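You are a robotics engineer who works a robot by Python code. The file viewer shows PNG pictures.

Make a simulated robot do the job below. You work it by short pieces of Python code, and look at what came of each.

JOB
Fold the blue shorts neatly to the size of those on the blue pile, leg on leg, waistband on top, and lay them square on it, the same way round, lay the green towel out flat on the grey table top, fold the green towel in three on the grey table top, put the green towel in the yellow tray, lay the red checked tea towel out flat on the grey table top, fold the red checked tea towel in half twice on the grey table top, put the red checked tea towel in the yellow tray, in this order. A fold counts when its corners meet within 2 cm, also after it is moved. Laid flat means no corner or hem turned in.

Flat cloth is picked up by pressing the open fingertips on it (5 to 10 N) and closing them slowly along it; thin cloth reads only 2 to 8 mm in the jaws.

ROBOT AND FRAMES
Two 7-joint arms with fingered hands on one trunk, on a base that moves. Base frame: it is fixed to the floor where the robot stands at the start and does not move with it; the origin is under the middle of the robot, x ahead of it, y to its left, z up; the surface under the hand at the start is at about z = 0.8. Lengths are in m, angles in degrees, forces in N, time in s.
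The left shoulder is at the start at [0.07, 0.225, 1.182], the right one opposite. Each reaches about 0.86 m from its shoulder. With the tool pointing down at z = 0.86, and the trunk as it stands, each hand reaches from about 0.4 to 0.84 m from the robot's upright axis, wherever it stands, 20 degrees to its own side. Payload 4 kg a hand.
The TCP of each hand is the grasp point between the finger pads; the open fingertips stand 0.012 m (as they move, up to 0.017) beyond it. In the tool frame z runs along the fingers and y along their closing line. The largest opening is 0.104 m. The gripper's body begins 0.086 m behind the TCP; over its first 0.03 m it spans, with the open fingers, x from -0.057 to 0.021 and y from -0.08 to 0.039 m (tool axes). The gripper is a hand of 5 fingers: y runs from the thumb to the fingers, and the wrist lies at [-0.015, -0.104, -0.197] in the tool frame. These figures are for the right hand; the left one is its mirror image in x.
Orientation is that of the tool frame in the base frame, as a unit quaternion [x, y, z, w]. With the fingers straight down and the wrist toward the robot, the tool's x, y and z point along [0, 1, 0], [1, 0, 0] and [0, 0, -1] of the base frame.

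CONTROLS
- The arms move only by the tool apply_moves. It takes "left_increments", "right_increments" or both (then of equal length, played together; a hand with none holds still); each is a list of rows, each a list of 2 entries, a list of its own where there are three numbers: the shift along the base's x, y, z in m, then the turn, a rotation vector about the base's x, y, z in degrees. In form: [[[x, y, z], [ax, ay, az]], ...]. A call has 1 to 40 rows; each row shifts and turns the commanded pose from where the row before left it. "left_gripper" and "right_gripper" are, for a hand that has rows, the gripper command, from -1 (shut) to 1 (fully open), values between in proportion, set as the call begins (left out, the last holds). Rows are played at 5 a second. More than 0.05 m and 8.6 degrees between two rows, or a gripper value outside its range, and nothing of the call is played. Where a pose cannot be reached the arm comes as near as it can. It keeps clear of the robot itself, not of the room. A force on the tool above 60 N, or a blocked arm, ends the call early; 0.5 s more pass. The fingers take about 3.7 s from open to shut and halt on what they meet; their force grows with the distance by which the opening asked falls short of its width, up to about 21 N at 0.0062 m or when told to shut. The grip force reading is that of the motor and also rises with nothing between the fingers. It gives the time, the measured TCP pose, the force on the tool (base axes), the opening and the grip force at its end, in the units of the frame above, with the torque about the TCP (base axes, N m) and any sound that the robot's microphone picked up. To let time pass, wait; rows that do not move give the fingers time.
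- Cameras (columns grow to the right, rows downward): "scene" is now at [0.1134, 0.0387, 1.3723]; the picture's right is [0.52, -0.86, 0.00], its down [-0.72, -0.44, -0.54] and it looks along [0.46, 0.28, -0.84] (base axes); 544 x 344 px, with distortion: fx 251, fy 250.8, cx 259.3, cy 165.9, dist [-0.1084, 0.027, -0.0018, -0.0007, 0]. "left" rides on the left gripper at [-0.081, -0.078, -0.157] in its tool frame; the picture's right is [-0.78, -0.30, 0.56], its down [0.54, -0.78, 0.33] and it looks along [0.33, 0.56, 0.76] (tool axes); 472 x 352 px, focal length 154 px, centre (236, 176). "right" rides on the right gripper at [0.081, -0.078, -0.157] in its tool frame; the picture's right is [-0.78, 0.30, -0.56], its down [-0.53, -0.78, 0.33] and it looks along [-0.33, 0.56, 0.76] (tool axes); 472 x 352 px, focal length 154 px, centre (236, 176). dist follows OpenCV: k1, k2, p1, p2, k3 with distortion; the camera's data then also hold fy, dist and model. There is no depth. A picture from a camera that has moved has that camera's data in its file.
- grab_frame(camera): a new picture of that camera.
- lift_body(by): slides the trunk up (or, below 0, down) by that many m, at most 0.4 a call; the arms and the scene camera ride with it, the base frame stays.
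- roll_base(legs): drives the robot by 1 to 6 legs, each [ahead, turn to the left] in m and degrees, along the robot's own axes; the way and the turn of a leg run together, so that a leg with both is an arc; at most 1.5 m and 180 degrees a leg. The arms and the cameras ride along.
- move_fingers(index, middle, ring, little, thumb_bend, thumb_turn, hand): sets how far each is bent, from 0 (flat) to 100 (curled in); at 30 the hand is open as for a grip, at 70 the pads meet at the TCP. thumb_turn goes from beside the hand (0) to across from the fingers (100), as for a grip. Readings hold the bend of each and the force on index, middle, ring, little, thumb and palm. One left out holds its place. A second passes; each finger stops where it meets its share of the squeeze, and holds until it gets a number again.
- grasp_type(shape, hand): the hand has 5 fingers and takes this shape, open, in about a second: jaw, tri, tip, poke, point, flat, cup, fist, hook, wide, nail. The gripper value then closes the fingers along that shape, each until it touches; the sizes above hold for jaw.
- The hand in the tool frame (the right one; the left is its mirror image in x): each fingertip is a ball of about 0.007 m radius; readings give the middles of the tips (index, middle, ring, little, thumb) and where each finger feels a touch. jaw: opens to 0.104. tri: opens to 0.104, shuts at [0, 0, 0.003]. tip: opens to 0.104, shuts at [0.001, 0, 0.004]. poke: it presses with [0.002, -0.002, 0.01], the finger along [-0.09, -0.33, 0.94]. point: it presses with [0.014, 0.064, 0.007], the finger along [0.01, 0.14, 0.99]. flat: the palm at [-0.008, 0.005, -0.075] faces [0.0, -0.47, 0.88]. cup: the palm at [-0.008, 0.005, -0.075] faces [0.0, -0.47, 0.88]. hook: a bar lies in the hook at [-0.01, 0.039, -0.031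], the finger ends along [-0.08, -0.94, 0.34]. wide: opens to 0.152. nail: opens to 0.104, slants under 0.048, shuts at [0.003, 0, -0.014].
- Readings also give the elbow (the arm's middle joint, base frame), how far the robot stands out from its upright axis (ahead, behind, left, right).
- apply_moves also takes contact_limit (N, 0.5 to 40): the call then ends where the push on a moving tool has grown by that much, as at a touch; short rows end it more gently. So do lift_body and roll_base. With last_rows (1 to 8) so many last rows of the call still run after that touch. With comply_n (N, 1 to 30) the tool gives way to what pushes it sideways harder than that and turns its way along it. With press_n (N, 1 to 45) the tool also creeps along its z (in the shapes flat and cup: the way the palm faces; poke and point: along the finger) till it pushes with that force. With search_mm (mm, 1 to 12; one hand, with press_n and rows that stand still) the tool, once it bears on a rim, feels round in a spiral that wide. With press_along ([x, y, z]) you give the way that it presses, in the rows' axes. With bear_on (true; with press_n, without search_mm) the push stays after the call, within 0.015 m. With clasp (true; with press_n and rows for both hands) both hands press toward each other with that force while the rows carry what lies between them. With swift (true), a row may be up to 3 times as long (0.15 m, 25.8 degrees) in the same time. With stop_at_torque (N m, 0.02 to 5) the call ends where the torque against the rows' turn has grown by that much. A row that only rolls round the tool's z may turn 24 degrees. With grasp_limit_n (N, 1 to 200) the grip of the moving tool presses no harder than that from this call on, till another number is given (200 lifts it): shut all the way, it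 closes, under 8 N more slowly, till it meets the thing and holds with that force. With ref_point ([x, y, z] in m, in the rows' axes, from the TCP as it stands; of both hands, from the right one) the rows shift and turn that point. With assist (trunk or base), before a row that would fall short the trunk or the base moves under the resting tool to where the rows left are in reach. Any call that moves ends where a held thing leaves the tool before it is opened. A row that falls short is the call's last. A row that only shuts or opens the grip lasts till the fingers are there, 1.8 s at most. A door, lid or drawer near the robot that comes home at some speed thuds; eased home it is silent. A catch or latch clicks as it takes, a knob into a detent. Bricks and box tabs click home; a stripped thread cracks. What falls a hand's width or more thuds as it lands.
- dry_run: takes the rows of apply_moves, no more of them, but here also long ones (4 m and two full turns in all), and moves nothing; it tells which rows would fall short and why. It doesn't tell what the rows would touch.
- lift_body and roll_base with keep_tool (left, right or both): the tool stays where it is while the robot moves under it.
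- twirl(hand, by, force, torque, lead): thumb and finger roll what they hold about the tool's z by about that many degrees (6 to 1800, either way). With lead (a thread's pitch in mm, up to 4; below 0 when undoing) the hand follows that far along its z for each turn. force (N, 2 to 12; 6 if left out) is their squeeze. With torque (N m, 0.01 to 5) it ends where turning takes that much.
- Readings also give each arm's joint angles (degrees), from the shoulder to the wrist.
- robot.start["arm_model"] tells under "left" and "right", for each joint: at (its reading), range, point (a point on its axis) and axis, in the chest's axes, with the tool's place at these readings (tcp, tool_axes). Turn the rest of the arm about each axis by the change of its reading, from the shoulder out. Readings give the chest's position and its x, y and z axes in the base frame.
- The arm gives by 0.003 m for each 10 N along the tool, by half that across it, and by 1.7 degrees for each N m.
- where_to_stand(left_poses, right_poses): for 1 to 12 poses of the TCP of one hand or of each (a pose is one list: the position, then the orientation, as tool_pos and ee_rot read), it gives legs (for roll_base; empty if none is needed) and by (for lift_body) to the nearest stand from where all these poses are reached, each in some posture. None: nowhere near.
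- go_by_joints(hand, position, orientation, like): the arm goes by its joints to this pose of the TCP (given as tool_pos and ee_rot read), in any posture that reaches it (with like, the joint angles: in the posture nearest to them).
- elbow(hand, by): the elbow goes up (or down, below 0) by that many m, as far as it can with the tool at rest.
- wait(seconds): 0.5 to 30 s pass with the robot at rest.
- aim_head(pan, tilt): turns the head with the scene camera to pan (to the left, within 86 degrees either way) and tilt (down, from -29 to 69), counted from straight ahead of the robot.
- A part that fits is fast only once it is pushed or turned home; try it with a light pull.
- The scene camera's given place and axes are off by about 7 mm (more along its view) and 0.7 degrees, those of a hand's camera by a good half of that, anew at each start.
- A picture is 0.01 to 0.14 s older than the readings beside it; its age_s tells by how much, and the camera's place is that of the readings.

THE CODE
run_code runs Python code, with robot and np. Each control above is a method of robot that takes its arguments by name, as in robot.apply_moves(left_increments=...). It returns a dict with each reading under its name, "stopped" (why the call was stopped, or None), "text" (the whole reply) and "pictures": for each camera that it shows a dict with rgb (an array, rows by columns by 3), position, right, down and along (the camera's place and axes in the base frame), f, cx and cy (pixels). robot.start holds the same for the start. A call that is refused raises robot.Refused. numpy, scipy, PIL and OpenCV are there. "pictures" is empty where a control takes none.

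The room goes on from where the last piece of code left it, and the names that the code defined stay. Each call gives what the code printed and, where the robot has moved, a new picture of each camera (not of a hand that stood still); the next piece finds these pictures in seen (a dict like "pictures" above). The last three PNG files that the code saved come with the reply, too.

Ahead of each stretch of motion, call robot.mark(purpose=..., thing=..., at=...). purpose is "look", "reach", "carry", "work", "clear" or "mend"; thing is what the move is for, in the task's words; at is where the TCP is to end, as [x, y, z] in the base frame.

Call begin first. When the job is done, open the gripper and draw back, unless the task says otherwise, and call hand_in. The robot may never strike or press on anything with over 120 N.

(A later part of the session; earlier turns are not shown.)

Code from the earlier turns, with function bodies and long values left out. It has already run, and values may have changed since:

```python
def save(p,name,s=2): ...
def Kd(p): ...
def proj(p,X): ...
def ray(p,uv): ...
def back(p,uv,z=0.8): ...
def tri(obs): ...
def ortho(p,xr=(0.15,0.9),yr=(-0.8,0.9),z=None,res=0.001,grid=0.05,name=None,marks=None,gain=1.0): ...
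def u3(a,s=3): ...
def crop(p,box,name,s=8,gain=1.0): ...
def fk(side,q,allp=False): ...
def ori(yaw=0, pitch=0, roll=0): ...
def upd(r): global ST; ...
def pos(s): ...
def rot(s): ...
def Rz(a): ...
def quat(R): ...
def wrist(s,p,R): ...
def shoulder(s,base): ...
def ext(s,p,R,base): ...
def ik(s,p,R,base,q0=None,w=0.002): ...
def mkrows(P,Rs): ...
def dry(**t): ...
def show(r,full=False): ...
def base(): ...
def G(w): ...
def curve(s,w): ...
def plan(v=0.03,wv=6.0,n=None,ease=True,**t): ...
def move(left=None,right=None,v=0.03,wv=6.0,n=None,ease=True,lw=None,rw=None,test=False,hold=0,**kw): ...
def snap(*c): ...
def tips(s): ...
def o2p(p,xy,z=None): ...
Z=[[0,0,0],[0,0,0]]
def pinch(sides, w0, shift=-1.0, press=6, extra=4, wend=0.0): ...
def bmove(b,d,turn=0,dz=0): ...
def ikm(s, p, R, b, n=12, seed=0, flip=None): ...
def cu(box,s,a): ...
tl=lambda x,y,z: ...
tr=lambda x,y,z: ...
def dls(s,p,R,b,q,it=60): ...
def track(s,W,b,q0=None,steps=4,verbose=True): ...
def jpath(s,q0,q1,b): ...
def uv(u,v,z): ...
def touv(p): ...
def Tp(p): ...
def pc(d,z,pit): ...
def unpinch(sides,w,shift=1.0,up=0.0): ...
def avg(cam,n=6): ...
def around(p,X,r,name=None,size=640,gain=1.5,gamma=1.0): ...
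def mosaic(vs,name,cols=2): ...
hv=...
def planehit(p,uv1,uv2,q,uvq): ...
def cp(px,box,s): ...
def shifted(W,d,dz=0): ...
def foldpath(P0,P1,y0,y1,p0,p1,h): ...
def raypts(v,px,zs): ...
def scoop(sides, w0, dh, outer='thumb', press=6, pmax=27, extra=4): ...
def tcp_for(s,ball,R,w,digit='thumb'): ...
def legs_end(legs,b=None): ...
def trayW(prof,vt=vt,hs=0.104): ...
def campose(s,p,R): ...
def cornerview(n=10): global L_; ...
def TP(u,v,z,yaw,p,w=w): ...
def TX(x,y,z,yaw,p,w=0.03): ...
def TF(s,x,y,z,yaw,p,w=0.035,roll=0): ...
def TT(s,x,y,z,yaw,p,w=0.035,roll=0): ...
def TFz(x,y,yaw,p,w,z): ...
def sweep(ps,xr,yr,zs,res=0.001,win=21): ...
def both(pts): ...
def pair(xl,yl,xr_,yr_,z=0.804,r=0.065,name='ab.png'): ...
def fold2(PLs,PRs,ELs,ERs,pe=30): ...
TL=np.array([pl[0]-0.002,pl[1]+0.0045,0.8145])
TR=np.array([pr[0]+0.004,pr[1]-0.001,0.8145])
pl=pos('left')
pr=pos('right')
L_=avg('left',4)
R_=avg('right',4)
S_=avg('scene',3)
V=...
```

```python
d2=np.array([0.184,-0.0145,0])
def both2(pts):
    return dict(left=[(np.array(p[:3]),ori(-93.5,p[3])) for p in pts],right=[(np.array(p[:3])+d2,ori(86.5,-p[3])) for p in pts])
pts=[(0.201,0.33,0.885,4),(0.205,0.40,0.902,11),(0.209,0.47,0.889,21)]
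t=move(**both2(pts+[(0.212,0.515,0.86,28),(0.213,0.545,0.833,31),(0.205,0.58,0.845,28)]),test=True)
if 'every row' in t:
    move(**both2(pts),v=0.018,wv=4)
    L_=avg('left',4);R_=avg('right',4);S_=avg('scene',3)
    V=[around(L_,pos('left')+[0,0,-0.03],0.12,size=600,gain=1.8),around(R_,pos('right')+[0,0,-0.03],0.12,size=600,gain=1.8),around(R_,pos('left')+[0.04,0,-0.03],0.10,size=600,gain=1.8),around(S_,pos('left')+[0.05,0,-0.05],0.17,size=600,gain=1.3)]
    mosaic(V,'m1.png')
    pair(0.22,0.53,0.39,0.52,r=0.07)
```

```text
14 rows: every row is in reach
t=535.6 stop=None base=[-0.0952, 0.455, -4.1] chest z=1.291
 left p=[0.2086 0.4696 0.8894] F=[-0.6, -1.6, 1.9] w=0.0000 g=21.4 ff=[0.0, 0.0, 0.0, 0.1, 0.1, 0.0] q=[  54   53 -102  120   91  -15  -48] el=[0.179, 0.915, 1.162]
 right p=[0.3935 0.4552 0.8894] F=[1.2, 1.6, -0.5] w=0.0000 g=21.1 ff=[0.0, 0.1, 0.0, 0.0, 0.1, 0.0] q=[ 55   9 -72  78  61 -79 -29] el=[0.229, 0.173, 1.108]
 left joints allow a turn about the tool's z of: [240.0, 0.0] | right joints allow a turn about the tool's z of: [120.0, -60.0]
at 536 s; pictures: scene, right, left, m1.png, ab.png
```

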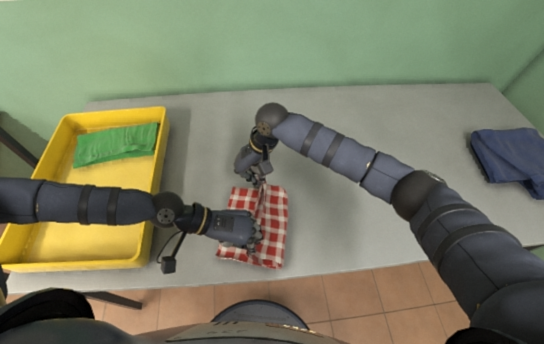

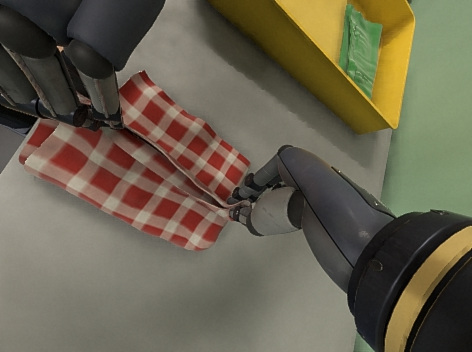

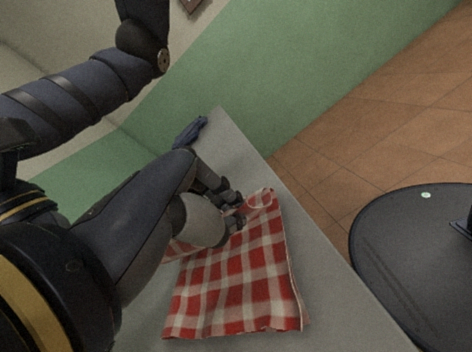

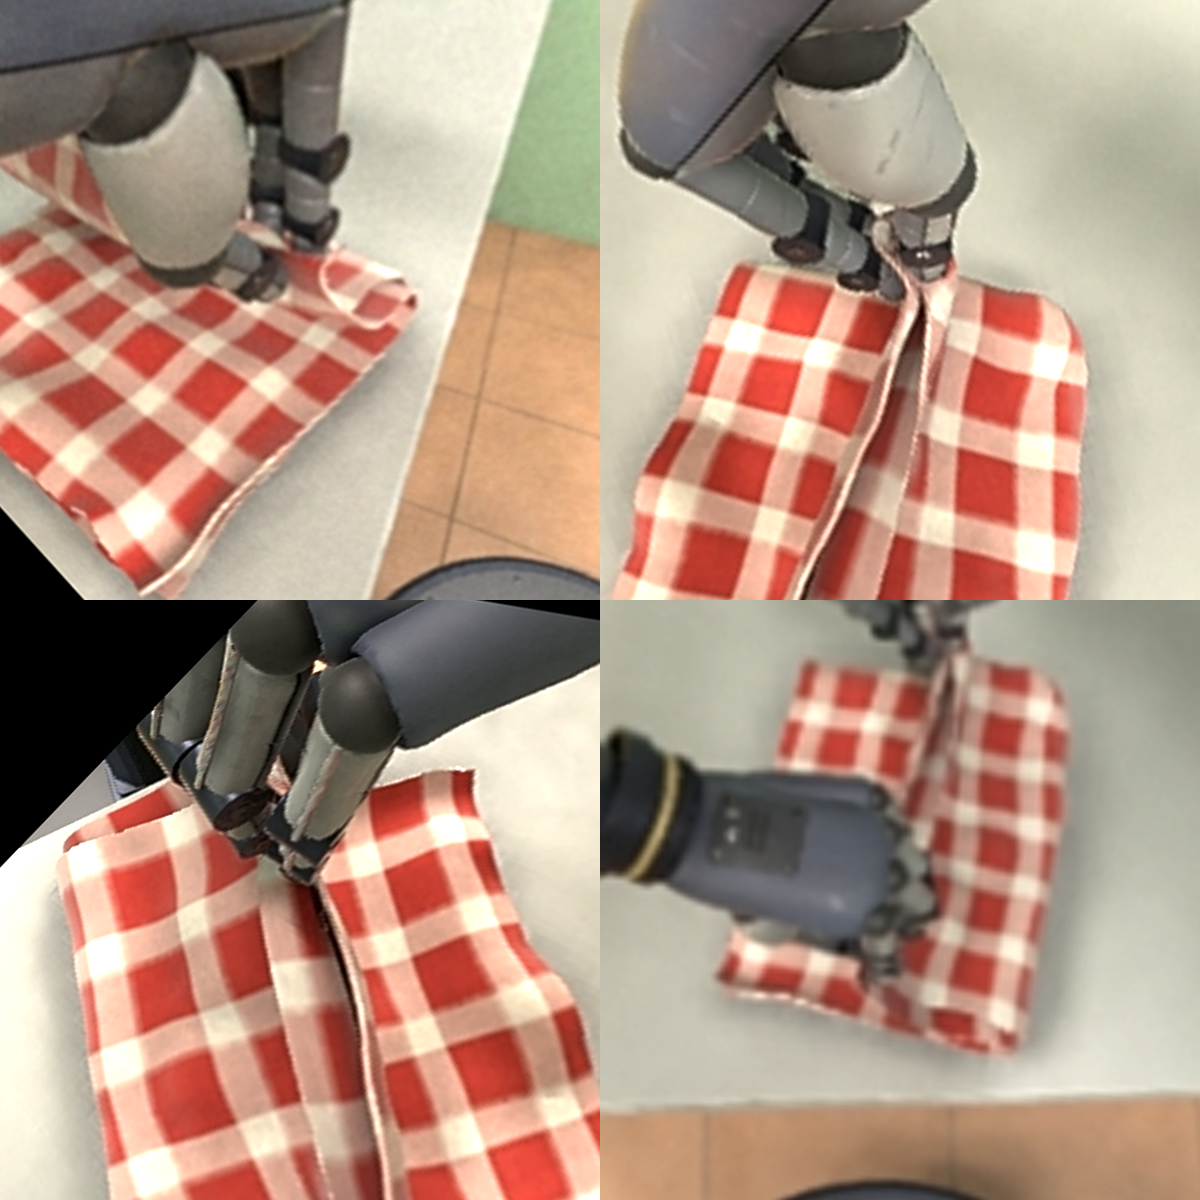

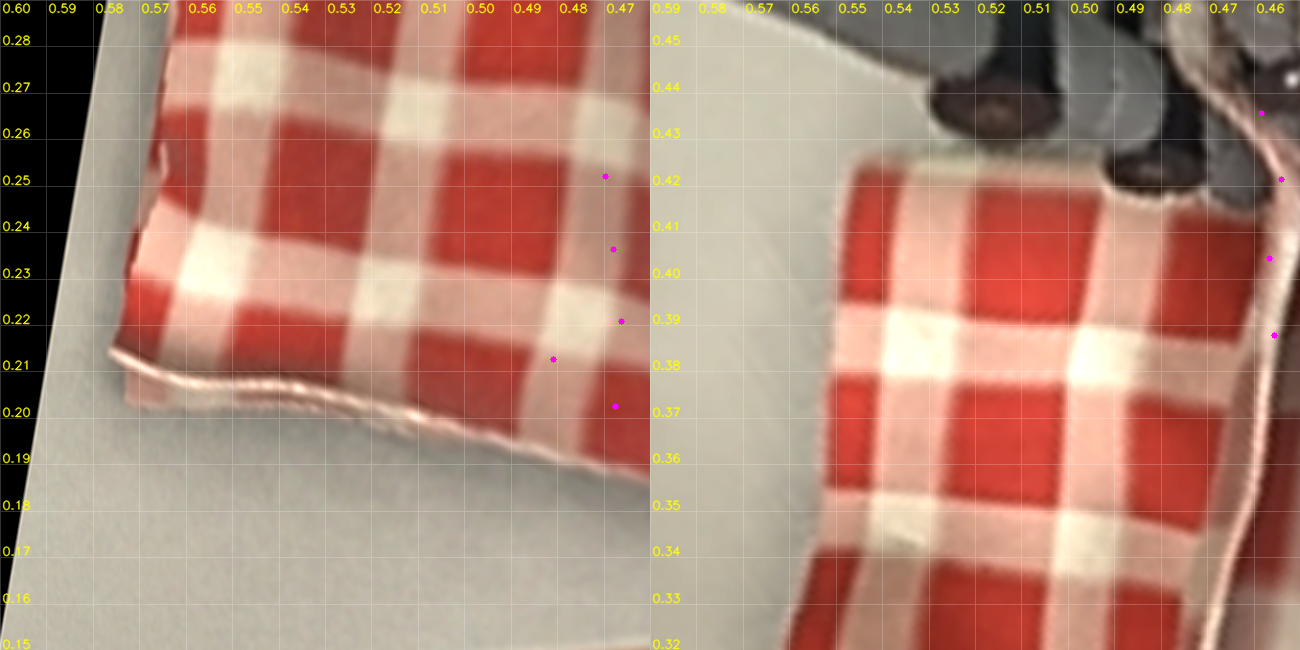

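```python
WL=[((0.215,0.50,0.877),ori(-95,26)),((0.220,0.527,0.856),ori(-96.5,30))]
WR=[((0.398,0.48,0.877),ori(85,-26)),((0.402,0.501,0.856),ori(83.5,-30))]
t=move(left=WL+[((0.222,0.547,0.833),ori(-96.5,32)),((0.215,0.585,0.845),ori(-94,28))],right=WR+[((0.403,0.52,0.833),ori(83.5,-34)),((0.41,0.555,0.845),ori(83.5,-30))],test=True)
if 'every row' in t:
    move(left=WL,right=WR,v=0.012,wv=3)
    L_=avg('left',4);R_=avg('right',4);S_=avg('scene',3)
    V=[around(L_,pos('left')+[0,0,-0.02],0.08,size=600,gain=1.8),around(R_,pos('right')+[0,0,-0.02],0.08,size=600,gain=1.8),around(R_,pos('left')+[0.04,0,-0.03],0.10,size=600,gain=1.8),around(S_,pos('left')+[0.08,-0.04,-0.04],0.17,size=600,gain=1.3)]
    mosaic(V,'m1.png')
    pair(0.22,0.54,0.39,0.52,r=0.07)
```

```text
7 rows: every row is in reach
t=537.6 stop=None base=[-0.0952, 0.455, -4.1] chest z=1.291
 left p=[0.2201 0.5272 0.8556] F=[0.1, -0.5, 2.2] w=0.0000 g=21.3 ff=[0.0, 0.0, 0.0, 0.0, 0.0, 0.0] q=[  27   58  -75  107  134  -34 -104] el=[0.103, 0.939, 1.126]
 right p=[0.4015 0.5018 0.8558] F=[0.3, 0.1, -0.3] w=0.0000 g=20.7 ff=[0.0, 0.0, 0.1, 0.0, 0.1, 0.1] q=[ 60  -5 -83  59  62 -76 -25] el=[0.246, 0.253, 1.13]
 left joints allow a turn about the tool's z of: [220.0, -90.0] | right joints allow a turn about the tool's z of: [90.0, -30.0]
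at 538 s; pictures: scene, right, left, m1.png, ab.png
```

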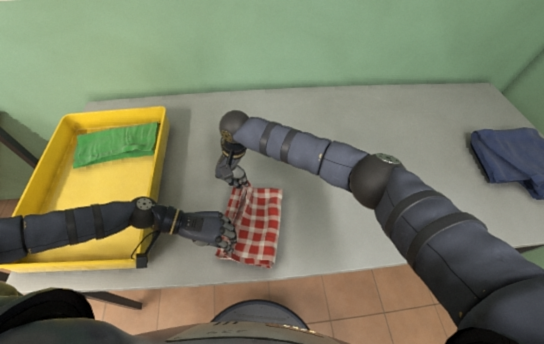

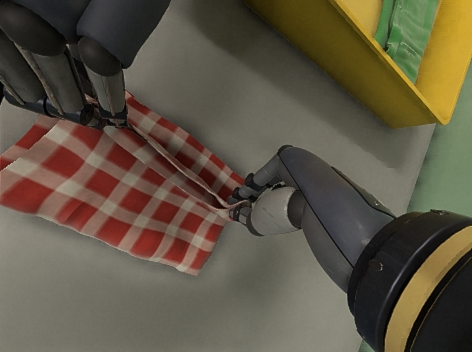

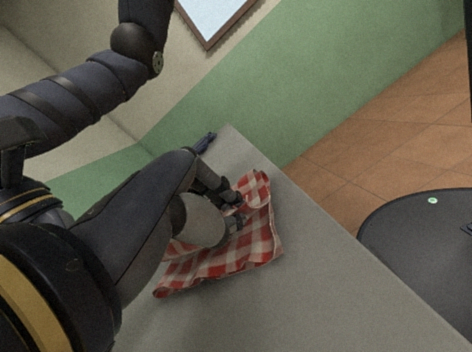

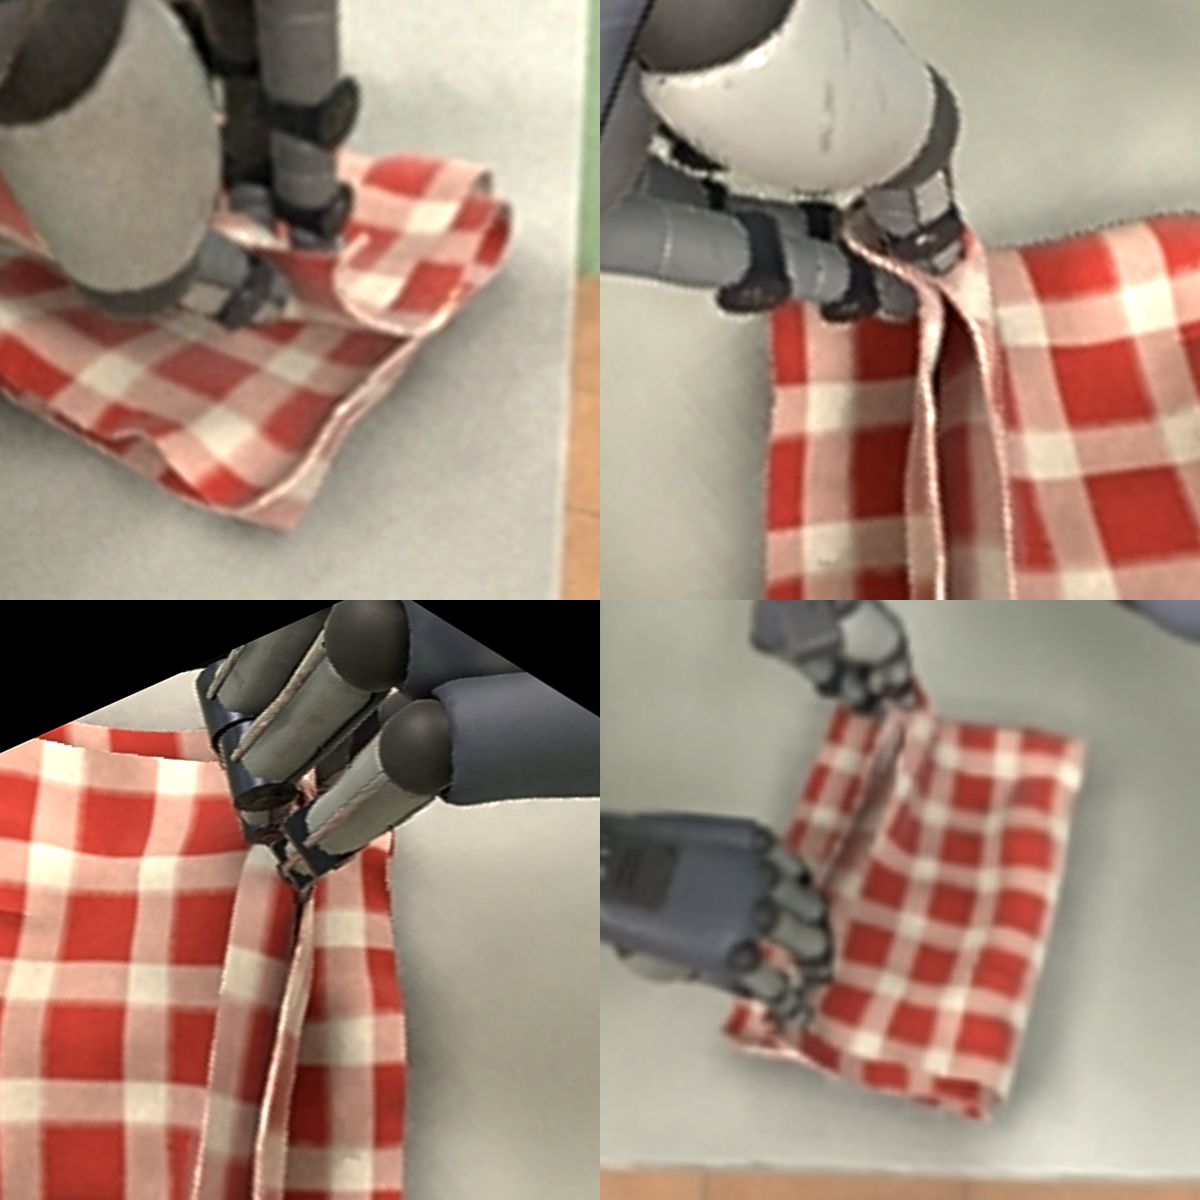

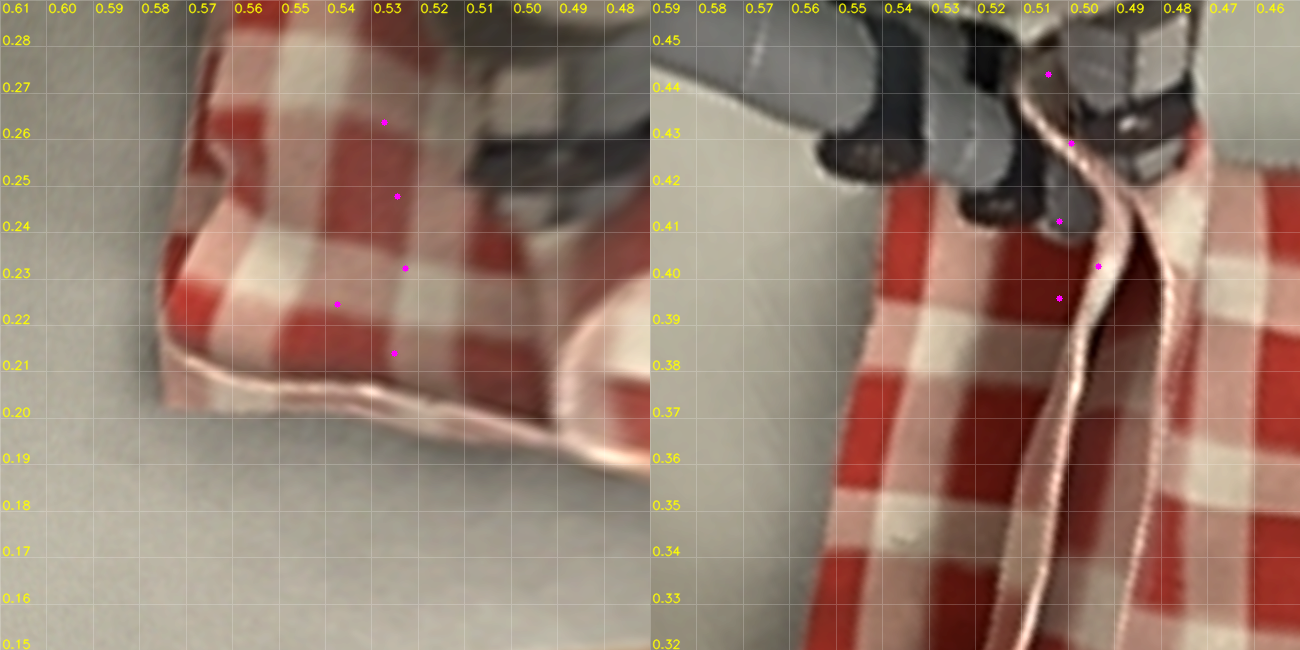

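```python
WL=[((0.2215,0.541,0.845),ori(-96.5,32)),((0.222,0.549,0.832),ori(-96.5,34))]
WR=[((0.402,0.512,0.845),ori(83.5,-33)),((0.402,0.518,0.833),ori(83.5,-36))]
robot.mark(purpose='work',thing='red checked tea towel',at=[0.222,0.549,0.832])
move(left=WL,right=WR,v=0.008,wv=3)
robot.mark(purpose='clear',thing='red checked tea towel',at=[0.215,0.585,0.85])
unpinch(['left','right'],0.03,shift={'left':0.35,'right':-0.5},up=0.009)
L_=avg('left',4);R_=avg('right',4);S_=avg('scene',3)
V=[around(L_,pos('left')+[0,0,-0.01],0.06,size=600,gain=1.8),around(R_,pos('right')+[0,0,-0.02],0.07,size=600,gain=1.8),around(R_,pos('left')+[0.04,0,-0.03],0.10,size=600,gain=1.8),around(S_,pos('left')+[0.08,-0.04,-0.03],0.17,size=600,gain=1.3)]
mosaic(V,'m1.png')
```

```text
t=539.3 stop=None base=[-0.0952, 0.455, -4.1] chest z=1.290
 left p=[0.2216 0.5496 0.8321] F=[-0.6, 1.2, 0.2] w=0.0000 g=20.6 ff=[0.1, 0.1, 0.0, 0.0, 0.2, 0.1] q=[  22   57  -71   99  143  -42 -117] el=[0.091, 0.936, 1.114]
 right p=[0.4022 0.5179 0.8335] F=[0.1, 0.8, -0.4] w=0.0000 g=21.3 ff=[0.0, 0.1, 0.0, 0.0, 0.0, 0.0] q=[ 61 -15 -89  43  65 -75 -27] el=[0.241, 0.308, 1.14]
 left joints allow a turn about the tool's z of: [220.0, -100.0] | right joints allow a turn about the tool's z of: [60.0, 0.0]
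t=540.7 stop=None base=[-0.0952, 0.455, -4.1] chest z=1.290
 left p=[0.2214 0.5444 0.8409] F=[-1.8, -1.2, 2.1] w=0.0307 g=0.1 ff=[0.0, 0.0, 0.0, 0.0, 0.0, 0.0] q=[  23   58  -71  101  142  -40 -115] el=[0.092, 0.938, 1.117]
 right p=[0.4013 0.5099 0.842 ] F=[0.7, 0.0, -0.2] w=0.0320 g=0.0 ff=[0.0, 0.0, 0.0, 0.0, 0.0, 0.0] q=[ 62 -12 -89  48  65 -76 -25] el=[0.246, 0.294, 1.141]
 left joints allow a turn about the tool's z of: [220.0, -100.0] | right joints allow a turn about the tool's z of: [70.0, -10.0]
at 541 s; pictures: scene, right, left, m1.png
```

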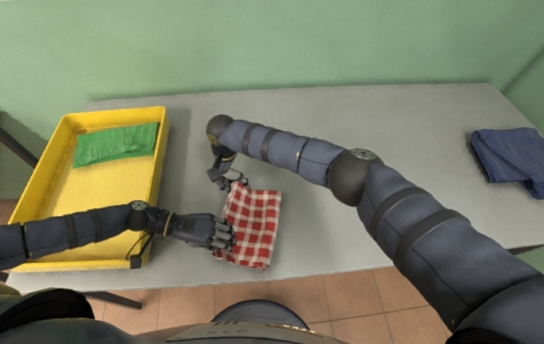

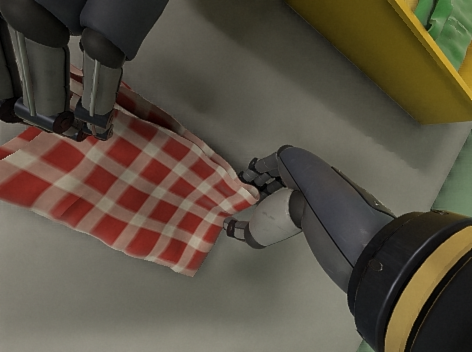

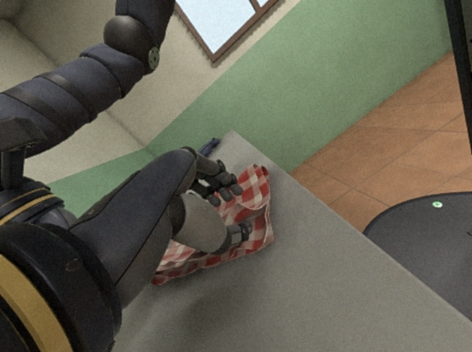

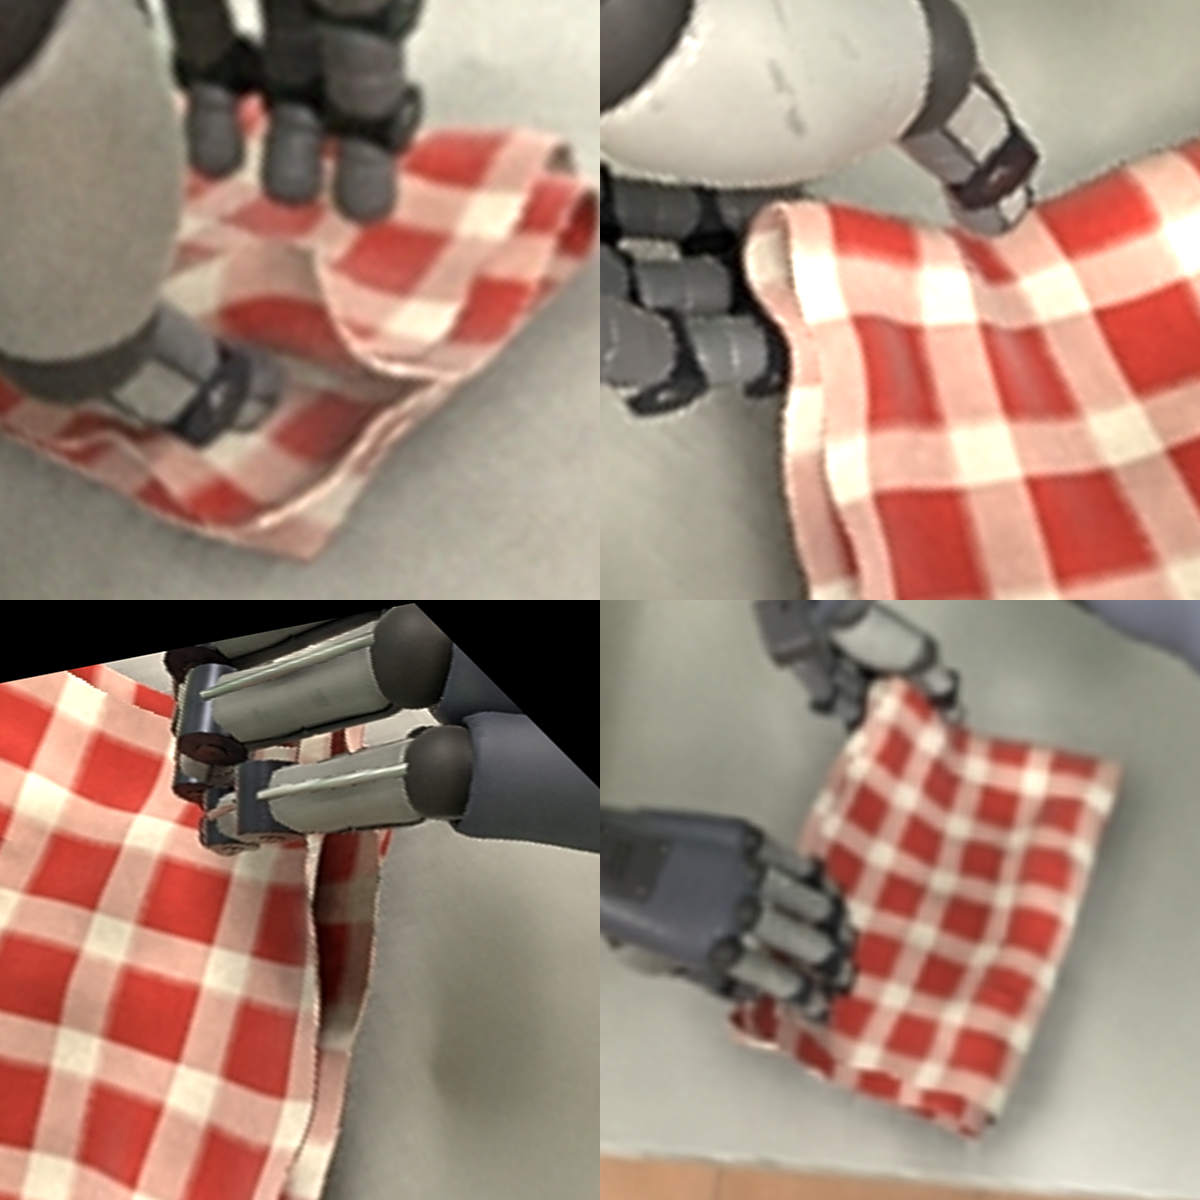

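```python
pl=pos('left');pr=pos('right')
WL=[(pl+[0,0.012,0.004],ori(-96,28)),(pl+[-0.002,0.018,0.028],ori(-94,12))]
WR=[(pr+[0.008,0.03,0.002],ori(82,-30)),(pr+[0.025,0.04,0.035],ori(75,-15))]
t=move(left=WL,right=WR,test=True)
if 'every row' in t:
    move(left=WL,right=WR,v=0.011,wv=4)
    L_=avg('left',4);R_=avg('right',4);S_=avg('scene',3)
    XL=(0.215,0.555,0.815)
    V=[around(L_,XL,0.055,size=600,gain=1.8),around(R_,XL,0.07,size=600,gain=1.8),around(R_,(0.36,0.51,0.81),0.12,size=600,gain=1.8),around(S_,(0.3,0.5,0.81),0.15,size=600,gain=1.3)]
    mosaic(V,'m1.png')
    pair(0.22,0.54,0.39,0.52,r=0.07,z=0.808)
```

```text
6 rows: every row is in reach
t=543.0 stop=None base=[-0.0952, 0.455, -4.1] chest z=1.291
 left p=[0.2192 0.5625 0.8691] F=[1.6, -0.3, 1.6] w=0.0304 g=0.1 ff=[0.1, 0.0, 0.0, 0.0, 0.1, 0.0] q=[ 49  64 -95 119  99 -26 -61] el=[0.132, 0.955, 1.185]
 right p=[0.426  0.5499 0.8768] F=[1.4, 1.2, 0.2] w=0.0317 g=0.1 ff=[0.0, 0.1, 0.0, 0.0, 0.1, 0.0] q=[ 63  -4 -84  59  70 -62 -19] el=[0.254, 0.246, 1.145]
 left joints allow a turn about the tool's z of: [220.0, -10.0] | right joints allow a turn about the tool's z of: [80.0, -30.0]
at 543 s; pictures: scene, right, left, m1.png, ab.png
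```

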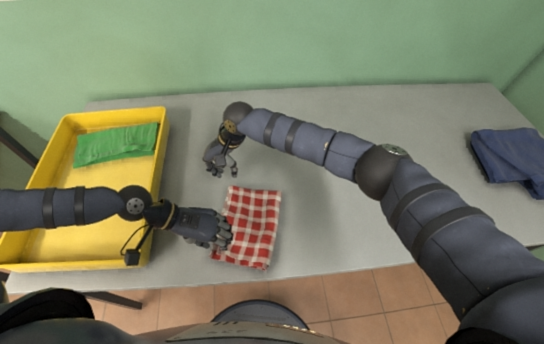

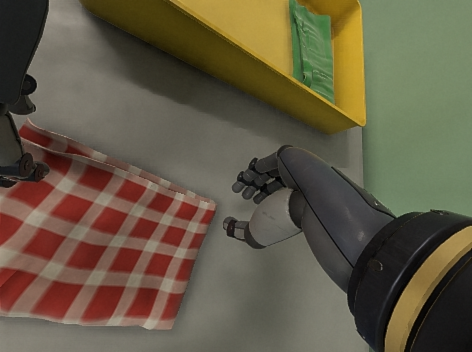

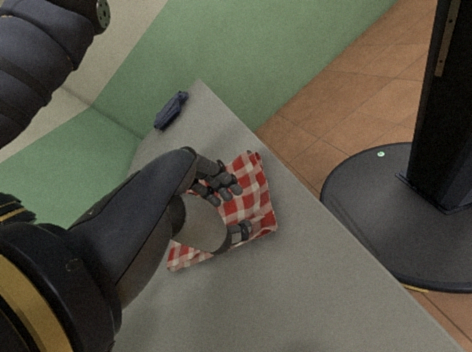

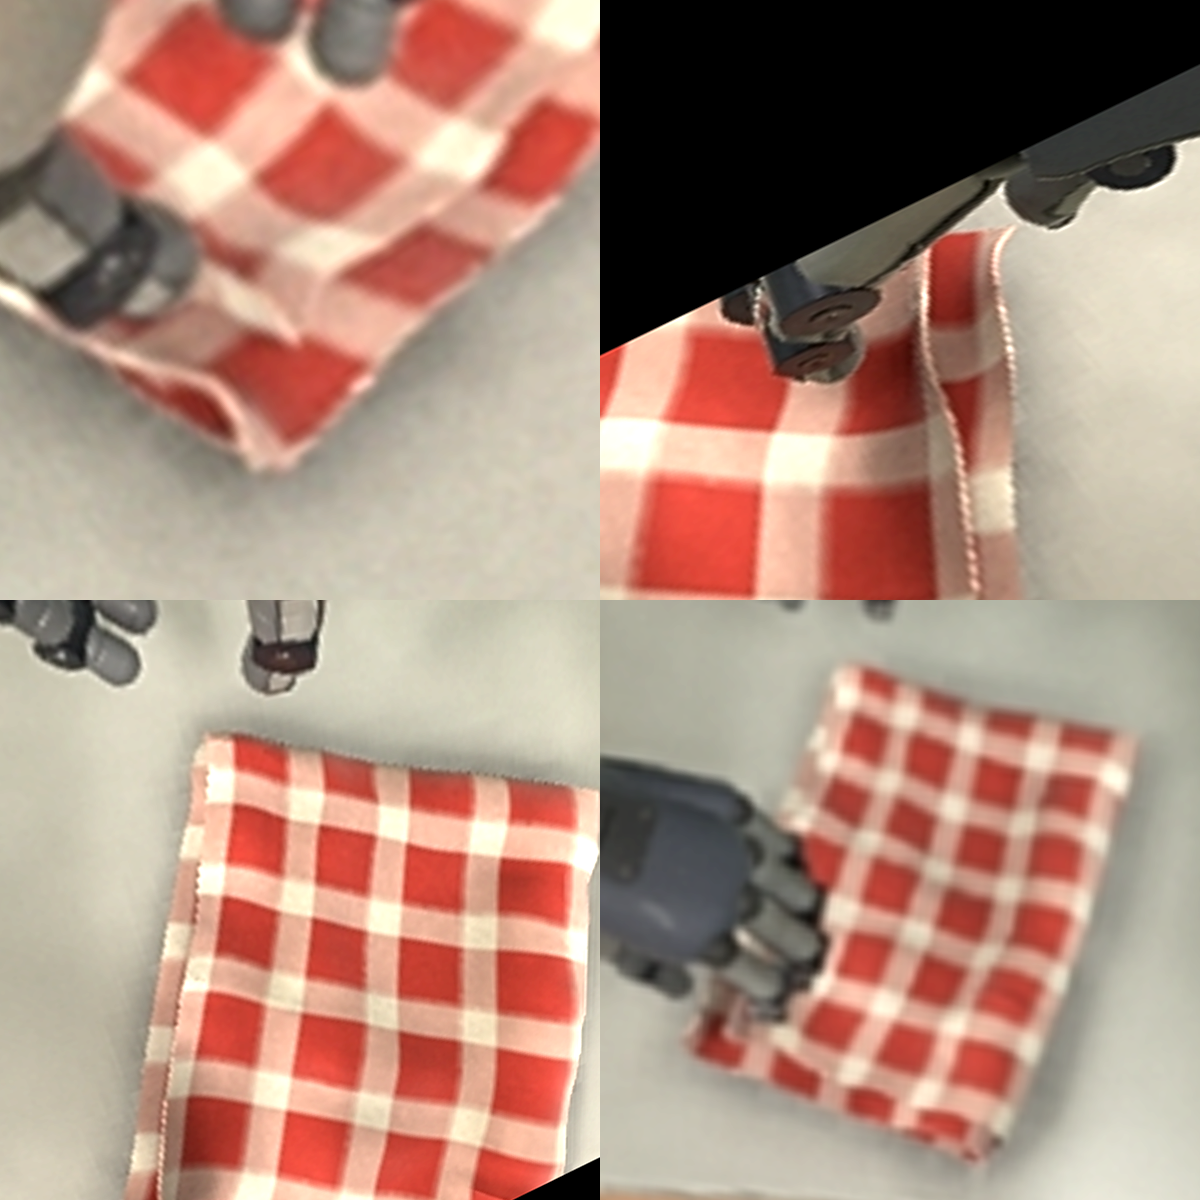

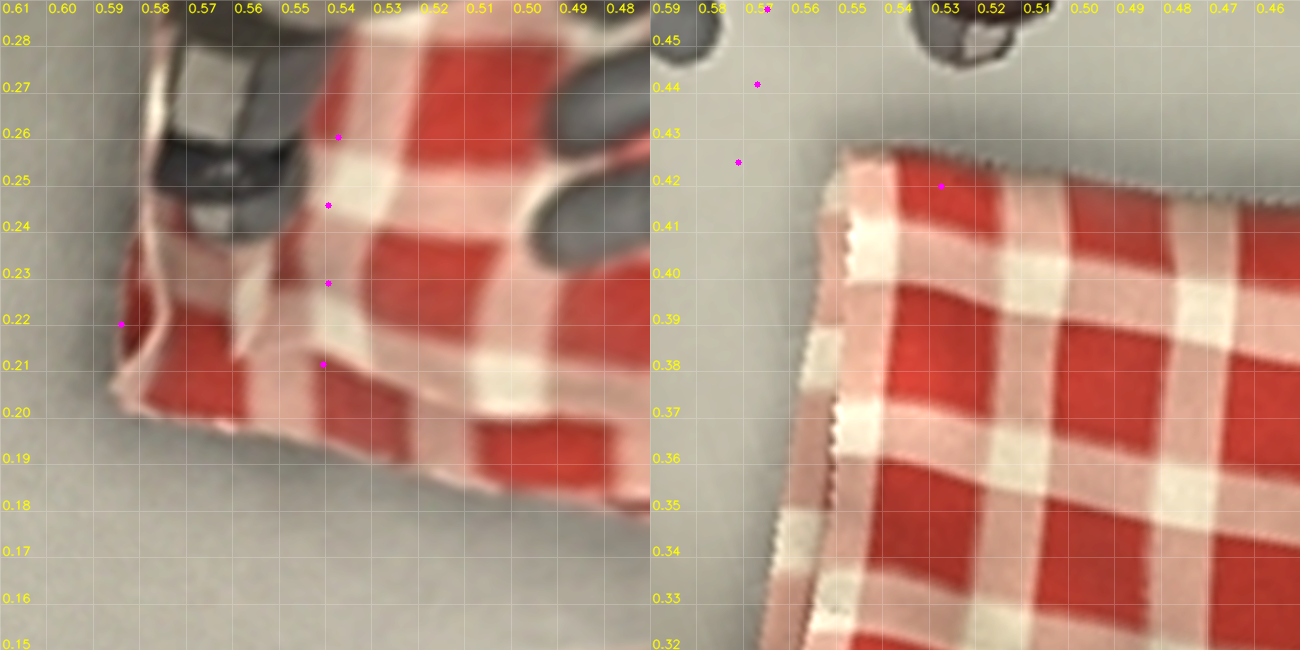

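```python
W=[TF('left',0.226,0.533,0.848,-96,2,w=0.07),TF('left',0.226,0.538,0.826,-96,-4,w=0.07),TF('left',0.226,0.553,0.8195,-96,-4,w=0.07),TF('left',0.2255,0.567,0.816,-96,-4,w=0.07)]
robot.mark(purpose='work',thing='red checked tea towel',at=np.round(W[-1][0],3).tolist())
t=move(left=W,test=True)
if 'every row' in t:
    move(left=W,v=0.009,wv=4,lw=0.07)
    show(robot.apply_moves(left_increments=[Z]*4,press_n=5))
    print(np.round(tips('left'),4))
    L_=avg('left',4);R_=avg('right',4);S_=avg('scene',3)
    XL=(0.21,0.565,0.812)
    V=[around(L_,XL,0.055,size=600,gain=1.8),around(R_,XL,0.07,size=600,gain=1.8),around(S_,XL,0.07,size=600,gain=1.3),around(S_,(0.3,0.5,0.81),0.15,size=600,gain=1.3)]
    mosaic(V,'m1.png')
    pair(0.22,0.55,0.39,0.52,r=0.07,z=0.808)
```

```text
6 rows: every row is in reach
t=545.5 stop=None base=[-0.0952, 0.455, -4.1] chest z=1.291
 left p=[0.2273 0.6094 0.8229] F=[0.9, 0.5, -1.5] w=0.0697 g=0.2 ff=[0.0, 0.0, 0.1, 0.1, 0.0, 0.1] q=[ 52  62 -99 116  76 -35 -43] el=[0.146, 0.946, 1.181]
 right p=[0.4261 0.5497 0.8766] F=[1.4, 1.3, 0.1] w=0.0317 g=0.1 ff=[0.0, 0.0, 0.1, 0.0, 0.0, 0.1] q=[ 63  -4 -84  59  70 -62 -19] el=[0.254, 0.246, 1.145]
 left joints allow a turn about the tool's z of: [210.0, -180.0]
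t=546.5 stop=None base=[-0.0952, 0.455, -4.1] chest z=1.292
 left p=[0.2277 0.6089 0.8179] F=[2.0, 1.0, 4.1] w=0.0694 g=0.1 ff=[0.1, 0.0, 0.1, 0.1, 0.0, 0.0] q=[ 51  61 -99 116  76 -34 -44] el=[0.147, 0.945, 1.179]
 right p=[0.4257 0.5497 0.8769] F=[1.4, 1.2, 0.1] w=0.0317 g=0.0 ff=[0.1, 0.0, 0.0, 0.1, 0.1, 0.1] q=[ 63  -4 -84  59  70 -62 -19] el=[0.254, 0.246, 1.145]
 left joints allow a turn about the tool's z of: [210.0, -180.0]
[[0.2177 0.5683 0.8111]
 [0.2348 0.5661 0.8108]
 [0.2511 0.5641 0.8143]
 [0.2658 0.5609 0.8284]
 [0.2323 0.6518 0.8177]]
at 547 s; pictures: scene, left, m1.png, ab.png
```

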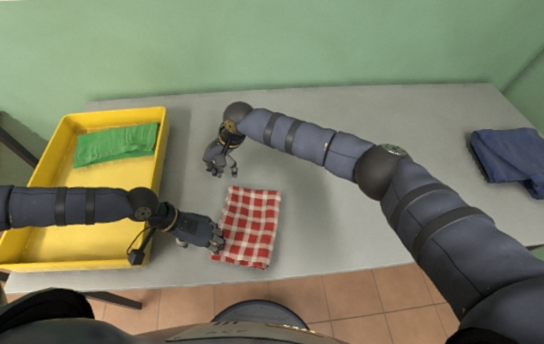

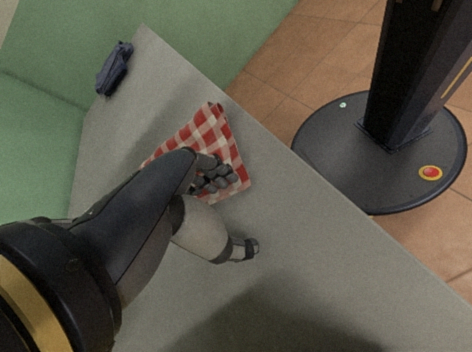

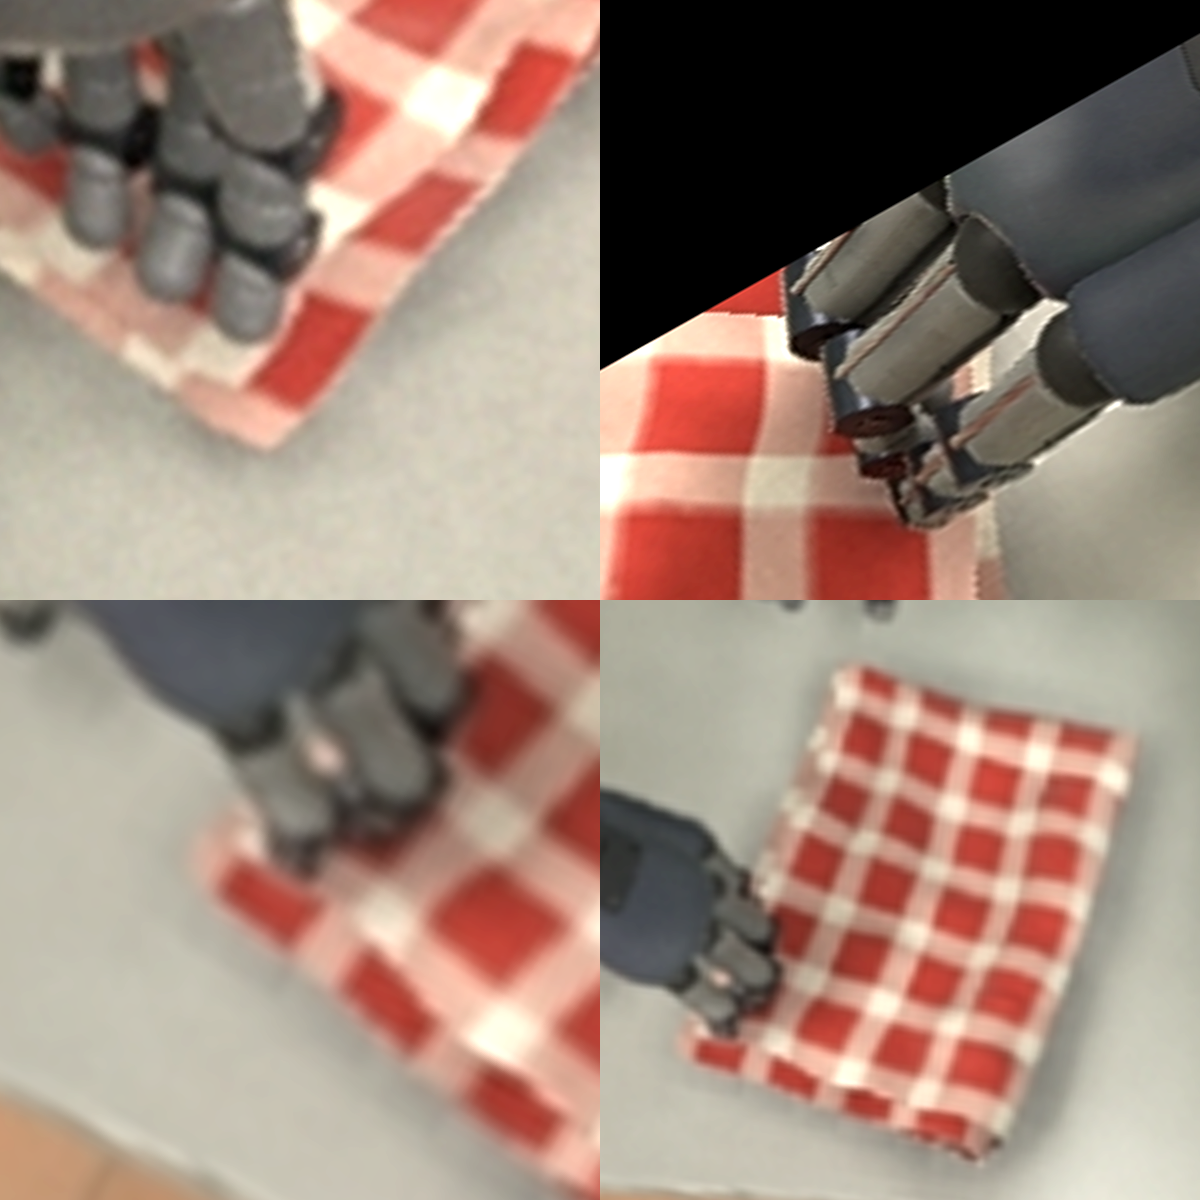

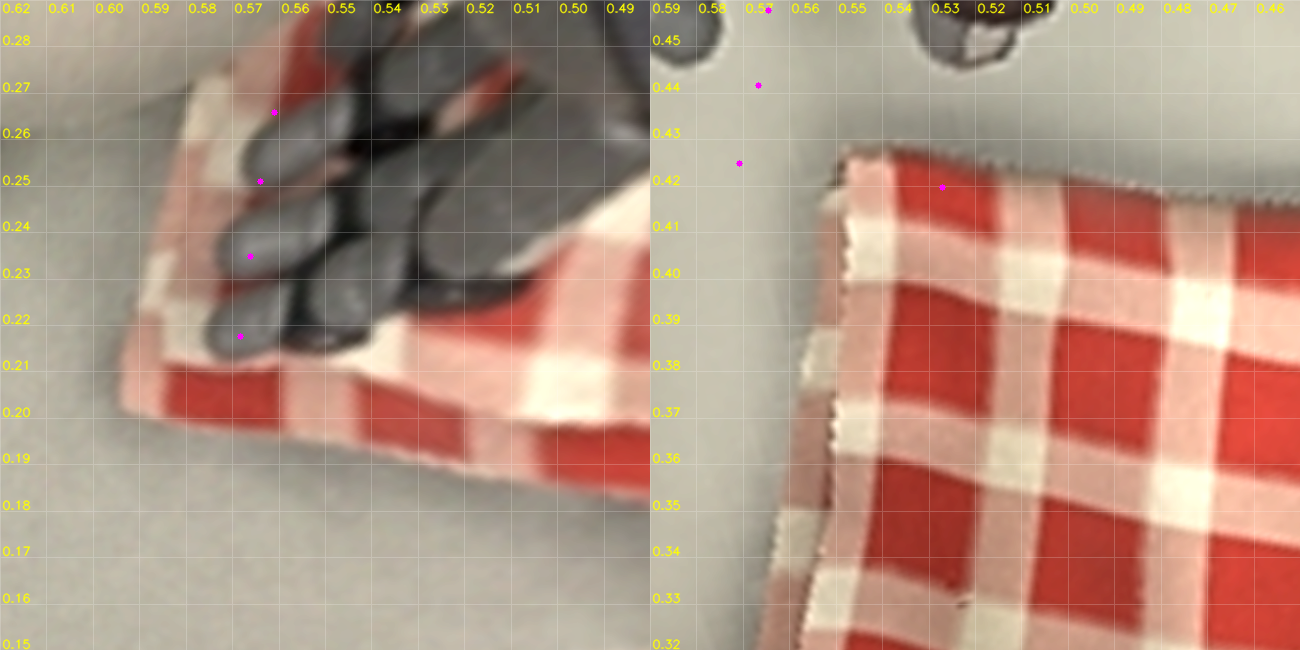

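```python
pl=pos('left');pr=pos('right')
robot.mark(purpose='clear',thing='red checked tea towel',at=[0.24,0.61,0.89])
WL=[(pl+[0,0,0.025],ori(-94,-2)),(pl+[0.03,0.0,0.075],ori(-70,6))]
WR=[(pr+[0.01,-0.04,0.02],ori(66,-8)),(pr+[0.03,-0.16,0.035],ori(45,0))]
t=move(left=WL,right=WR,test=True)
if 'every row' in t:
    move(left=WL,right=WR,v=0.024,lw=0.05)
    L_=avg('left',4);R_=avg('right',4);S_=avg('scene',4)
    XL=(0.21,0.575,0.808)
    V=[around(L_,XL,0.05,size=600,gain=1.8),around(R_,XL,0.07,size=600,gain=1.8),around(S_,XL,0.07,size=600,gain=1.3),around(R_,(0.3,0.48,0.81),0.15,size=600,gain=1.7)]
    mosaic(V,'m1.png')
    ortho(S_,name='o2.png',xr=(0.12,0.47),yr=(0.33,0.66),z=0.81,res=0.0004,grid=0.02)
```

```text
9 rows: every row is in reach
t=549.0 stop=None base=[-0.0952, 0.455, -4.1] chest z=1.291
 left p=[0.2573 0.6097 0.8904] F=[0.8, -1.4, 1.9] w=0.0491 g=0.0 ff=[0.0, 0.1, 0.1, 0.0, 0.0, 0.1] q=[ 47  73 -90 126  62 -24 -11] el=[0.099, 0.978, 1.213]
 right p=[0.456  0.3901 0.912 ] F=[-0.5, -1.1, -0.5] w=0.0317 g=0.1 ff=[0.0, 0.1, 0.0, 0.1, 0.1, 0.1] q=[ 57  29 -76  91  54 -51  12] el=[0.198, 0.063, 1.132]
 left joints allow a turn about the tool's z of: [0.0, 0.0] | right joints allow a turn about the tool's z of: [110.0, -110.0]
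at 549 s; pictures: scene, right, left, m1.png, o2.png
```

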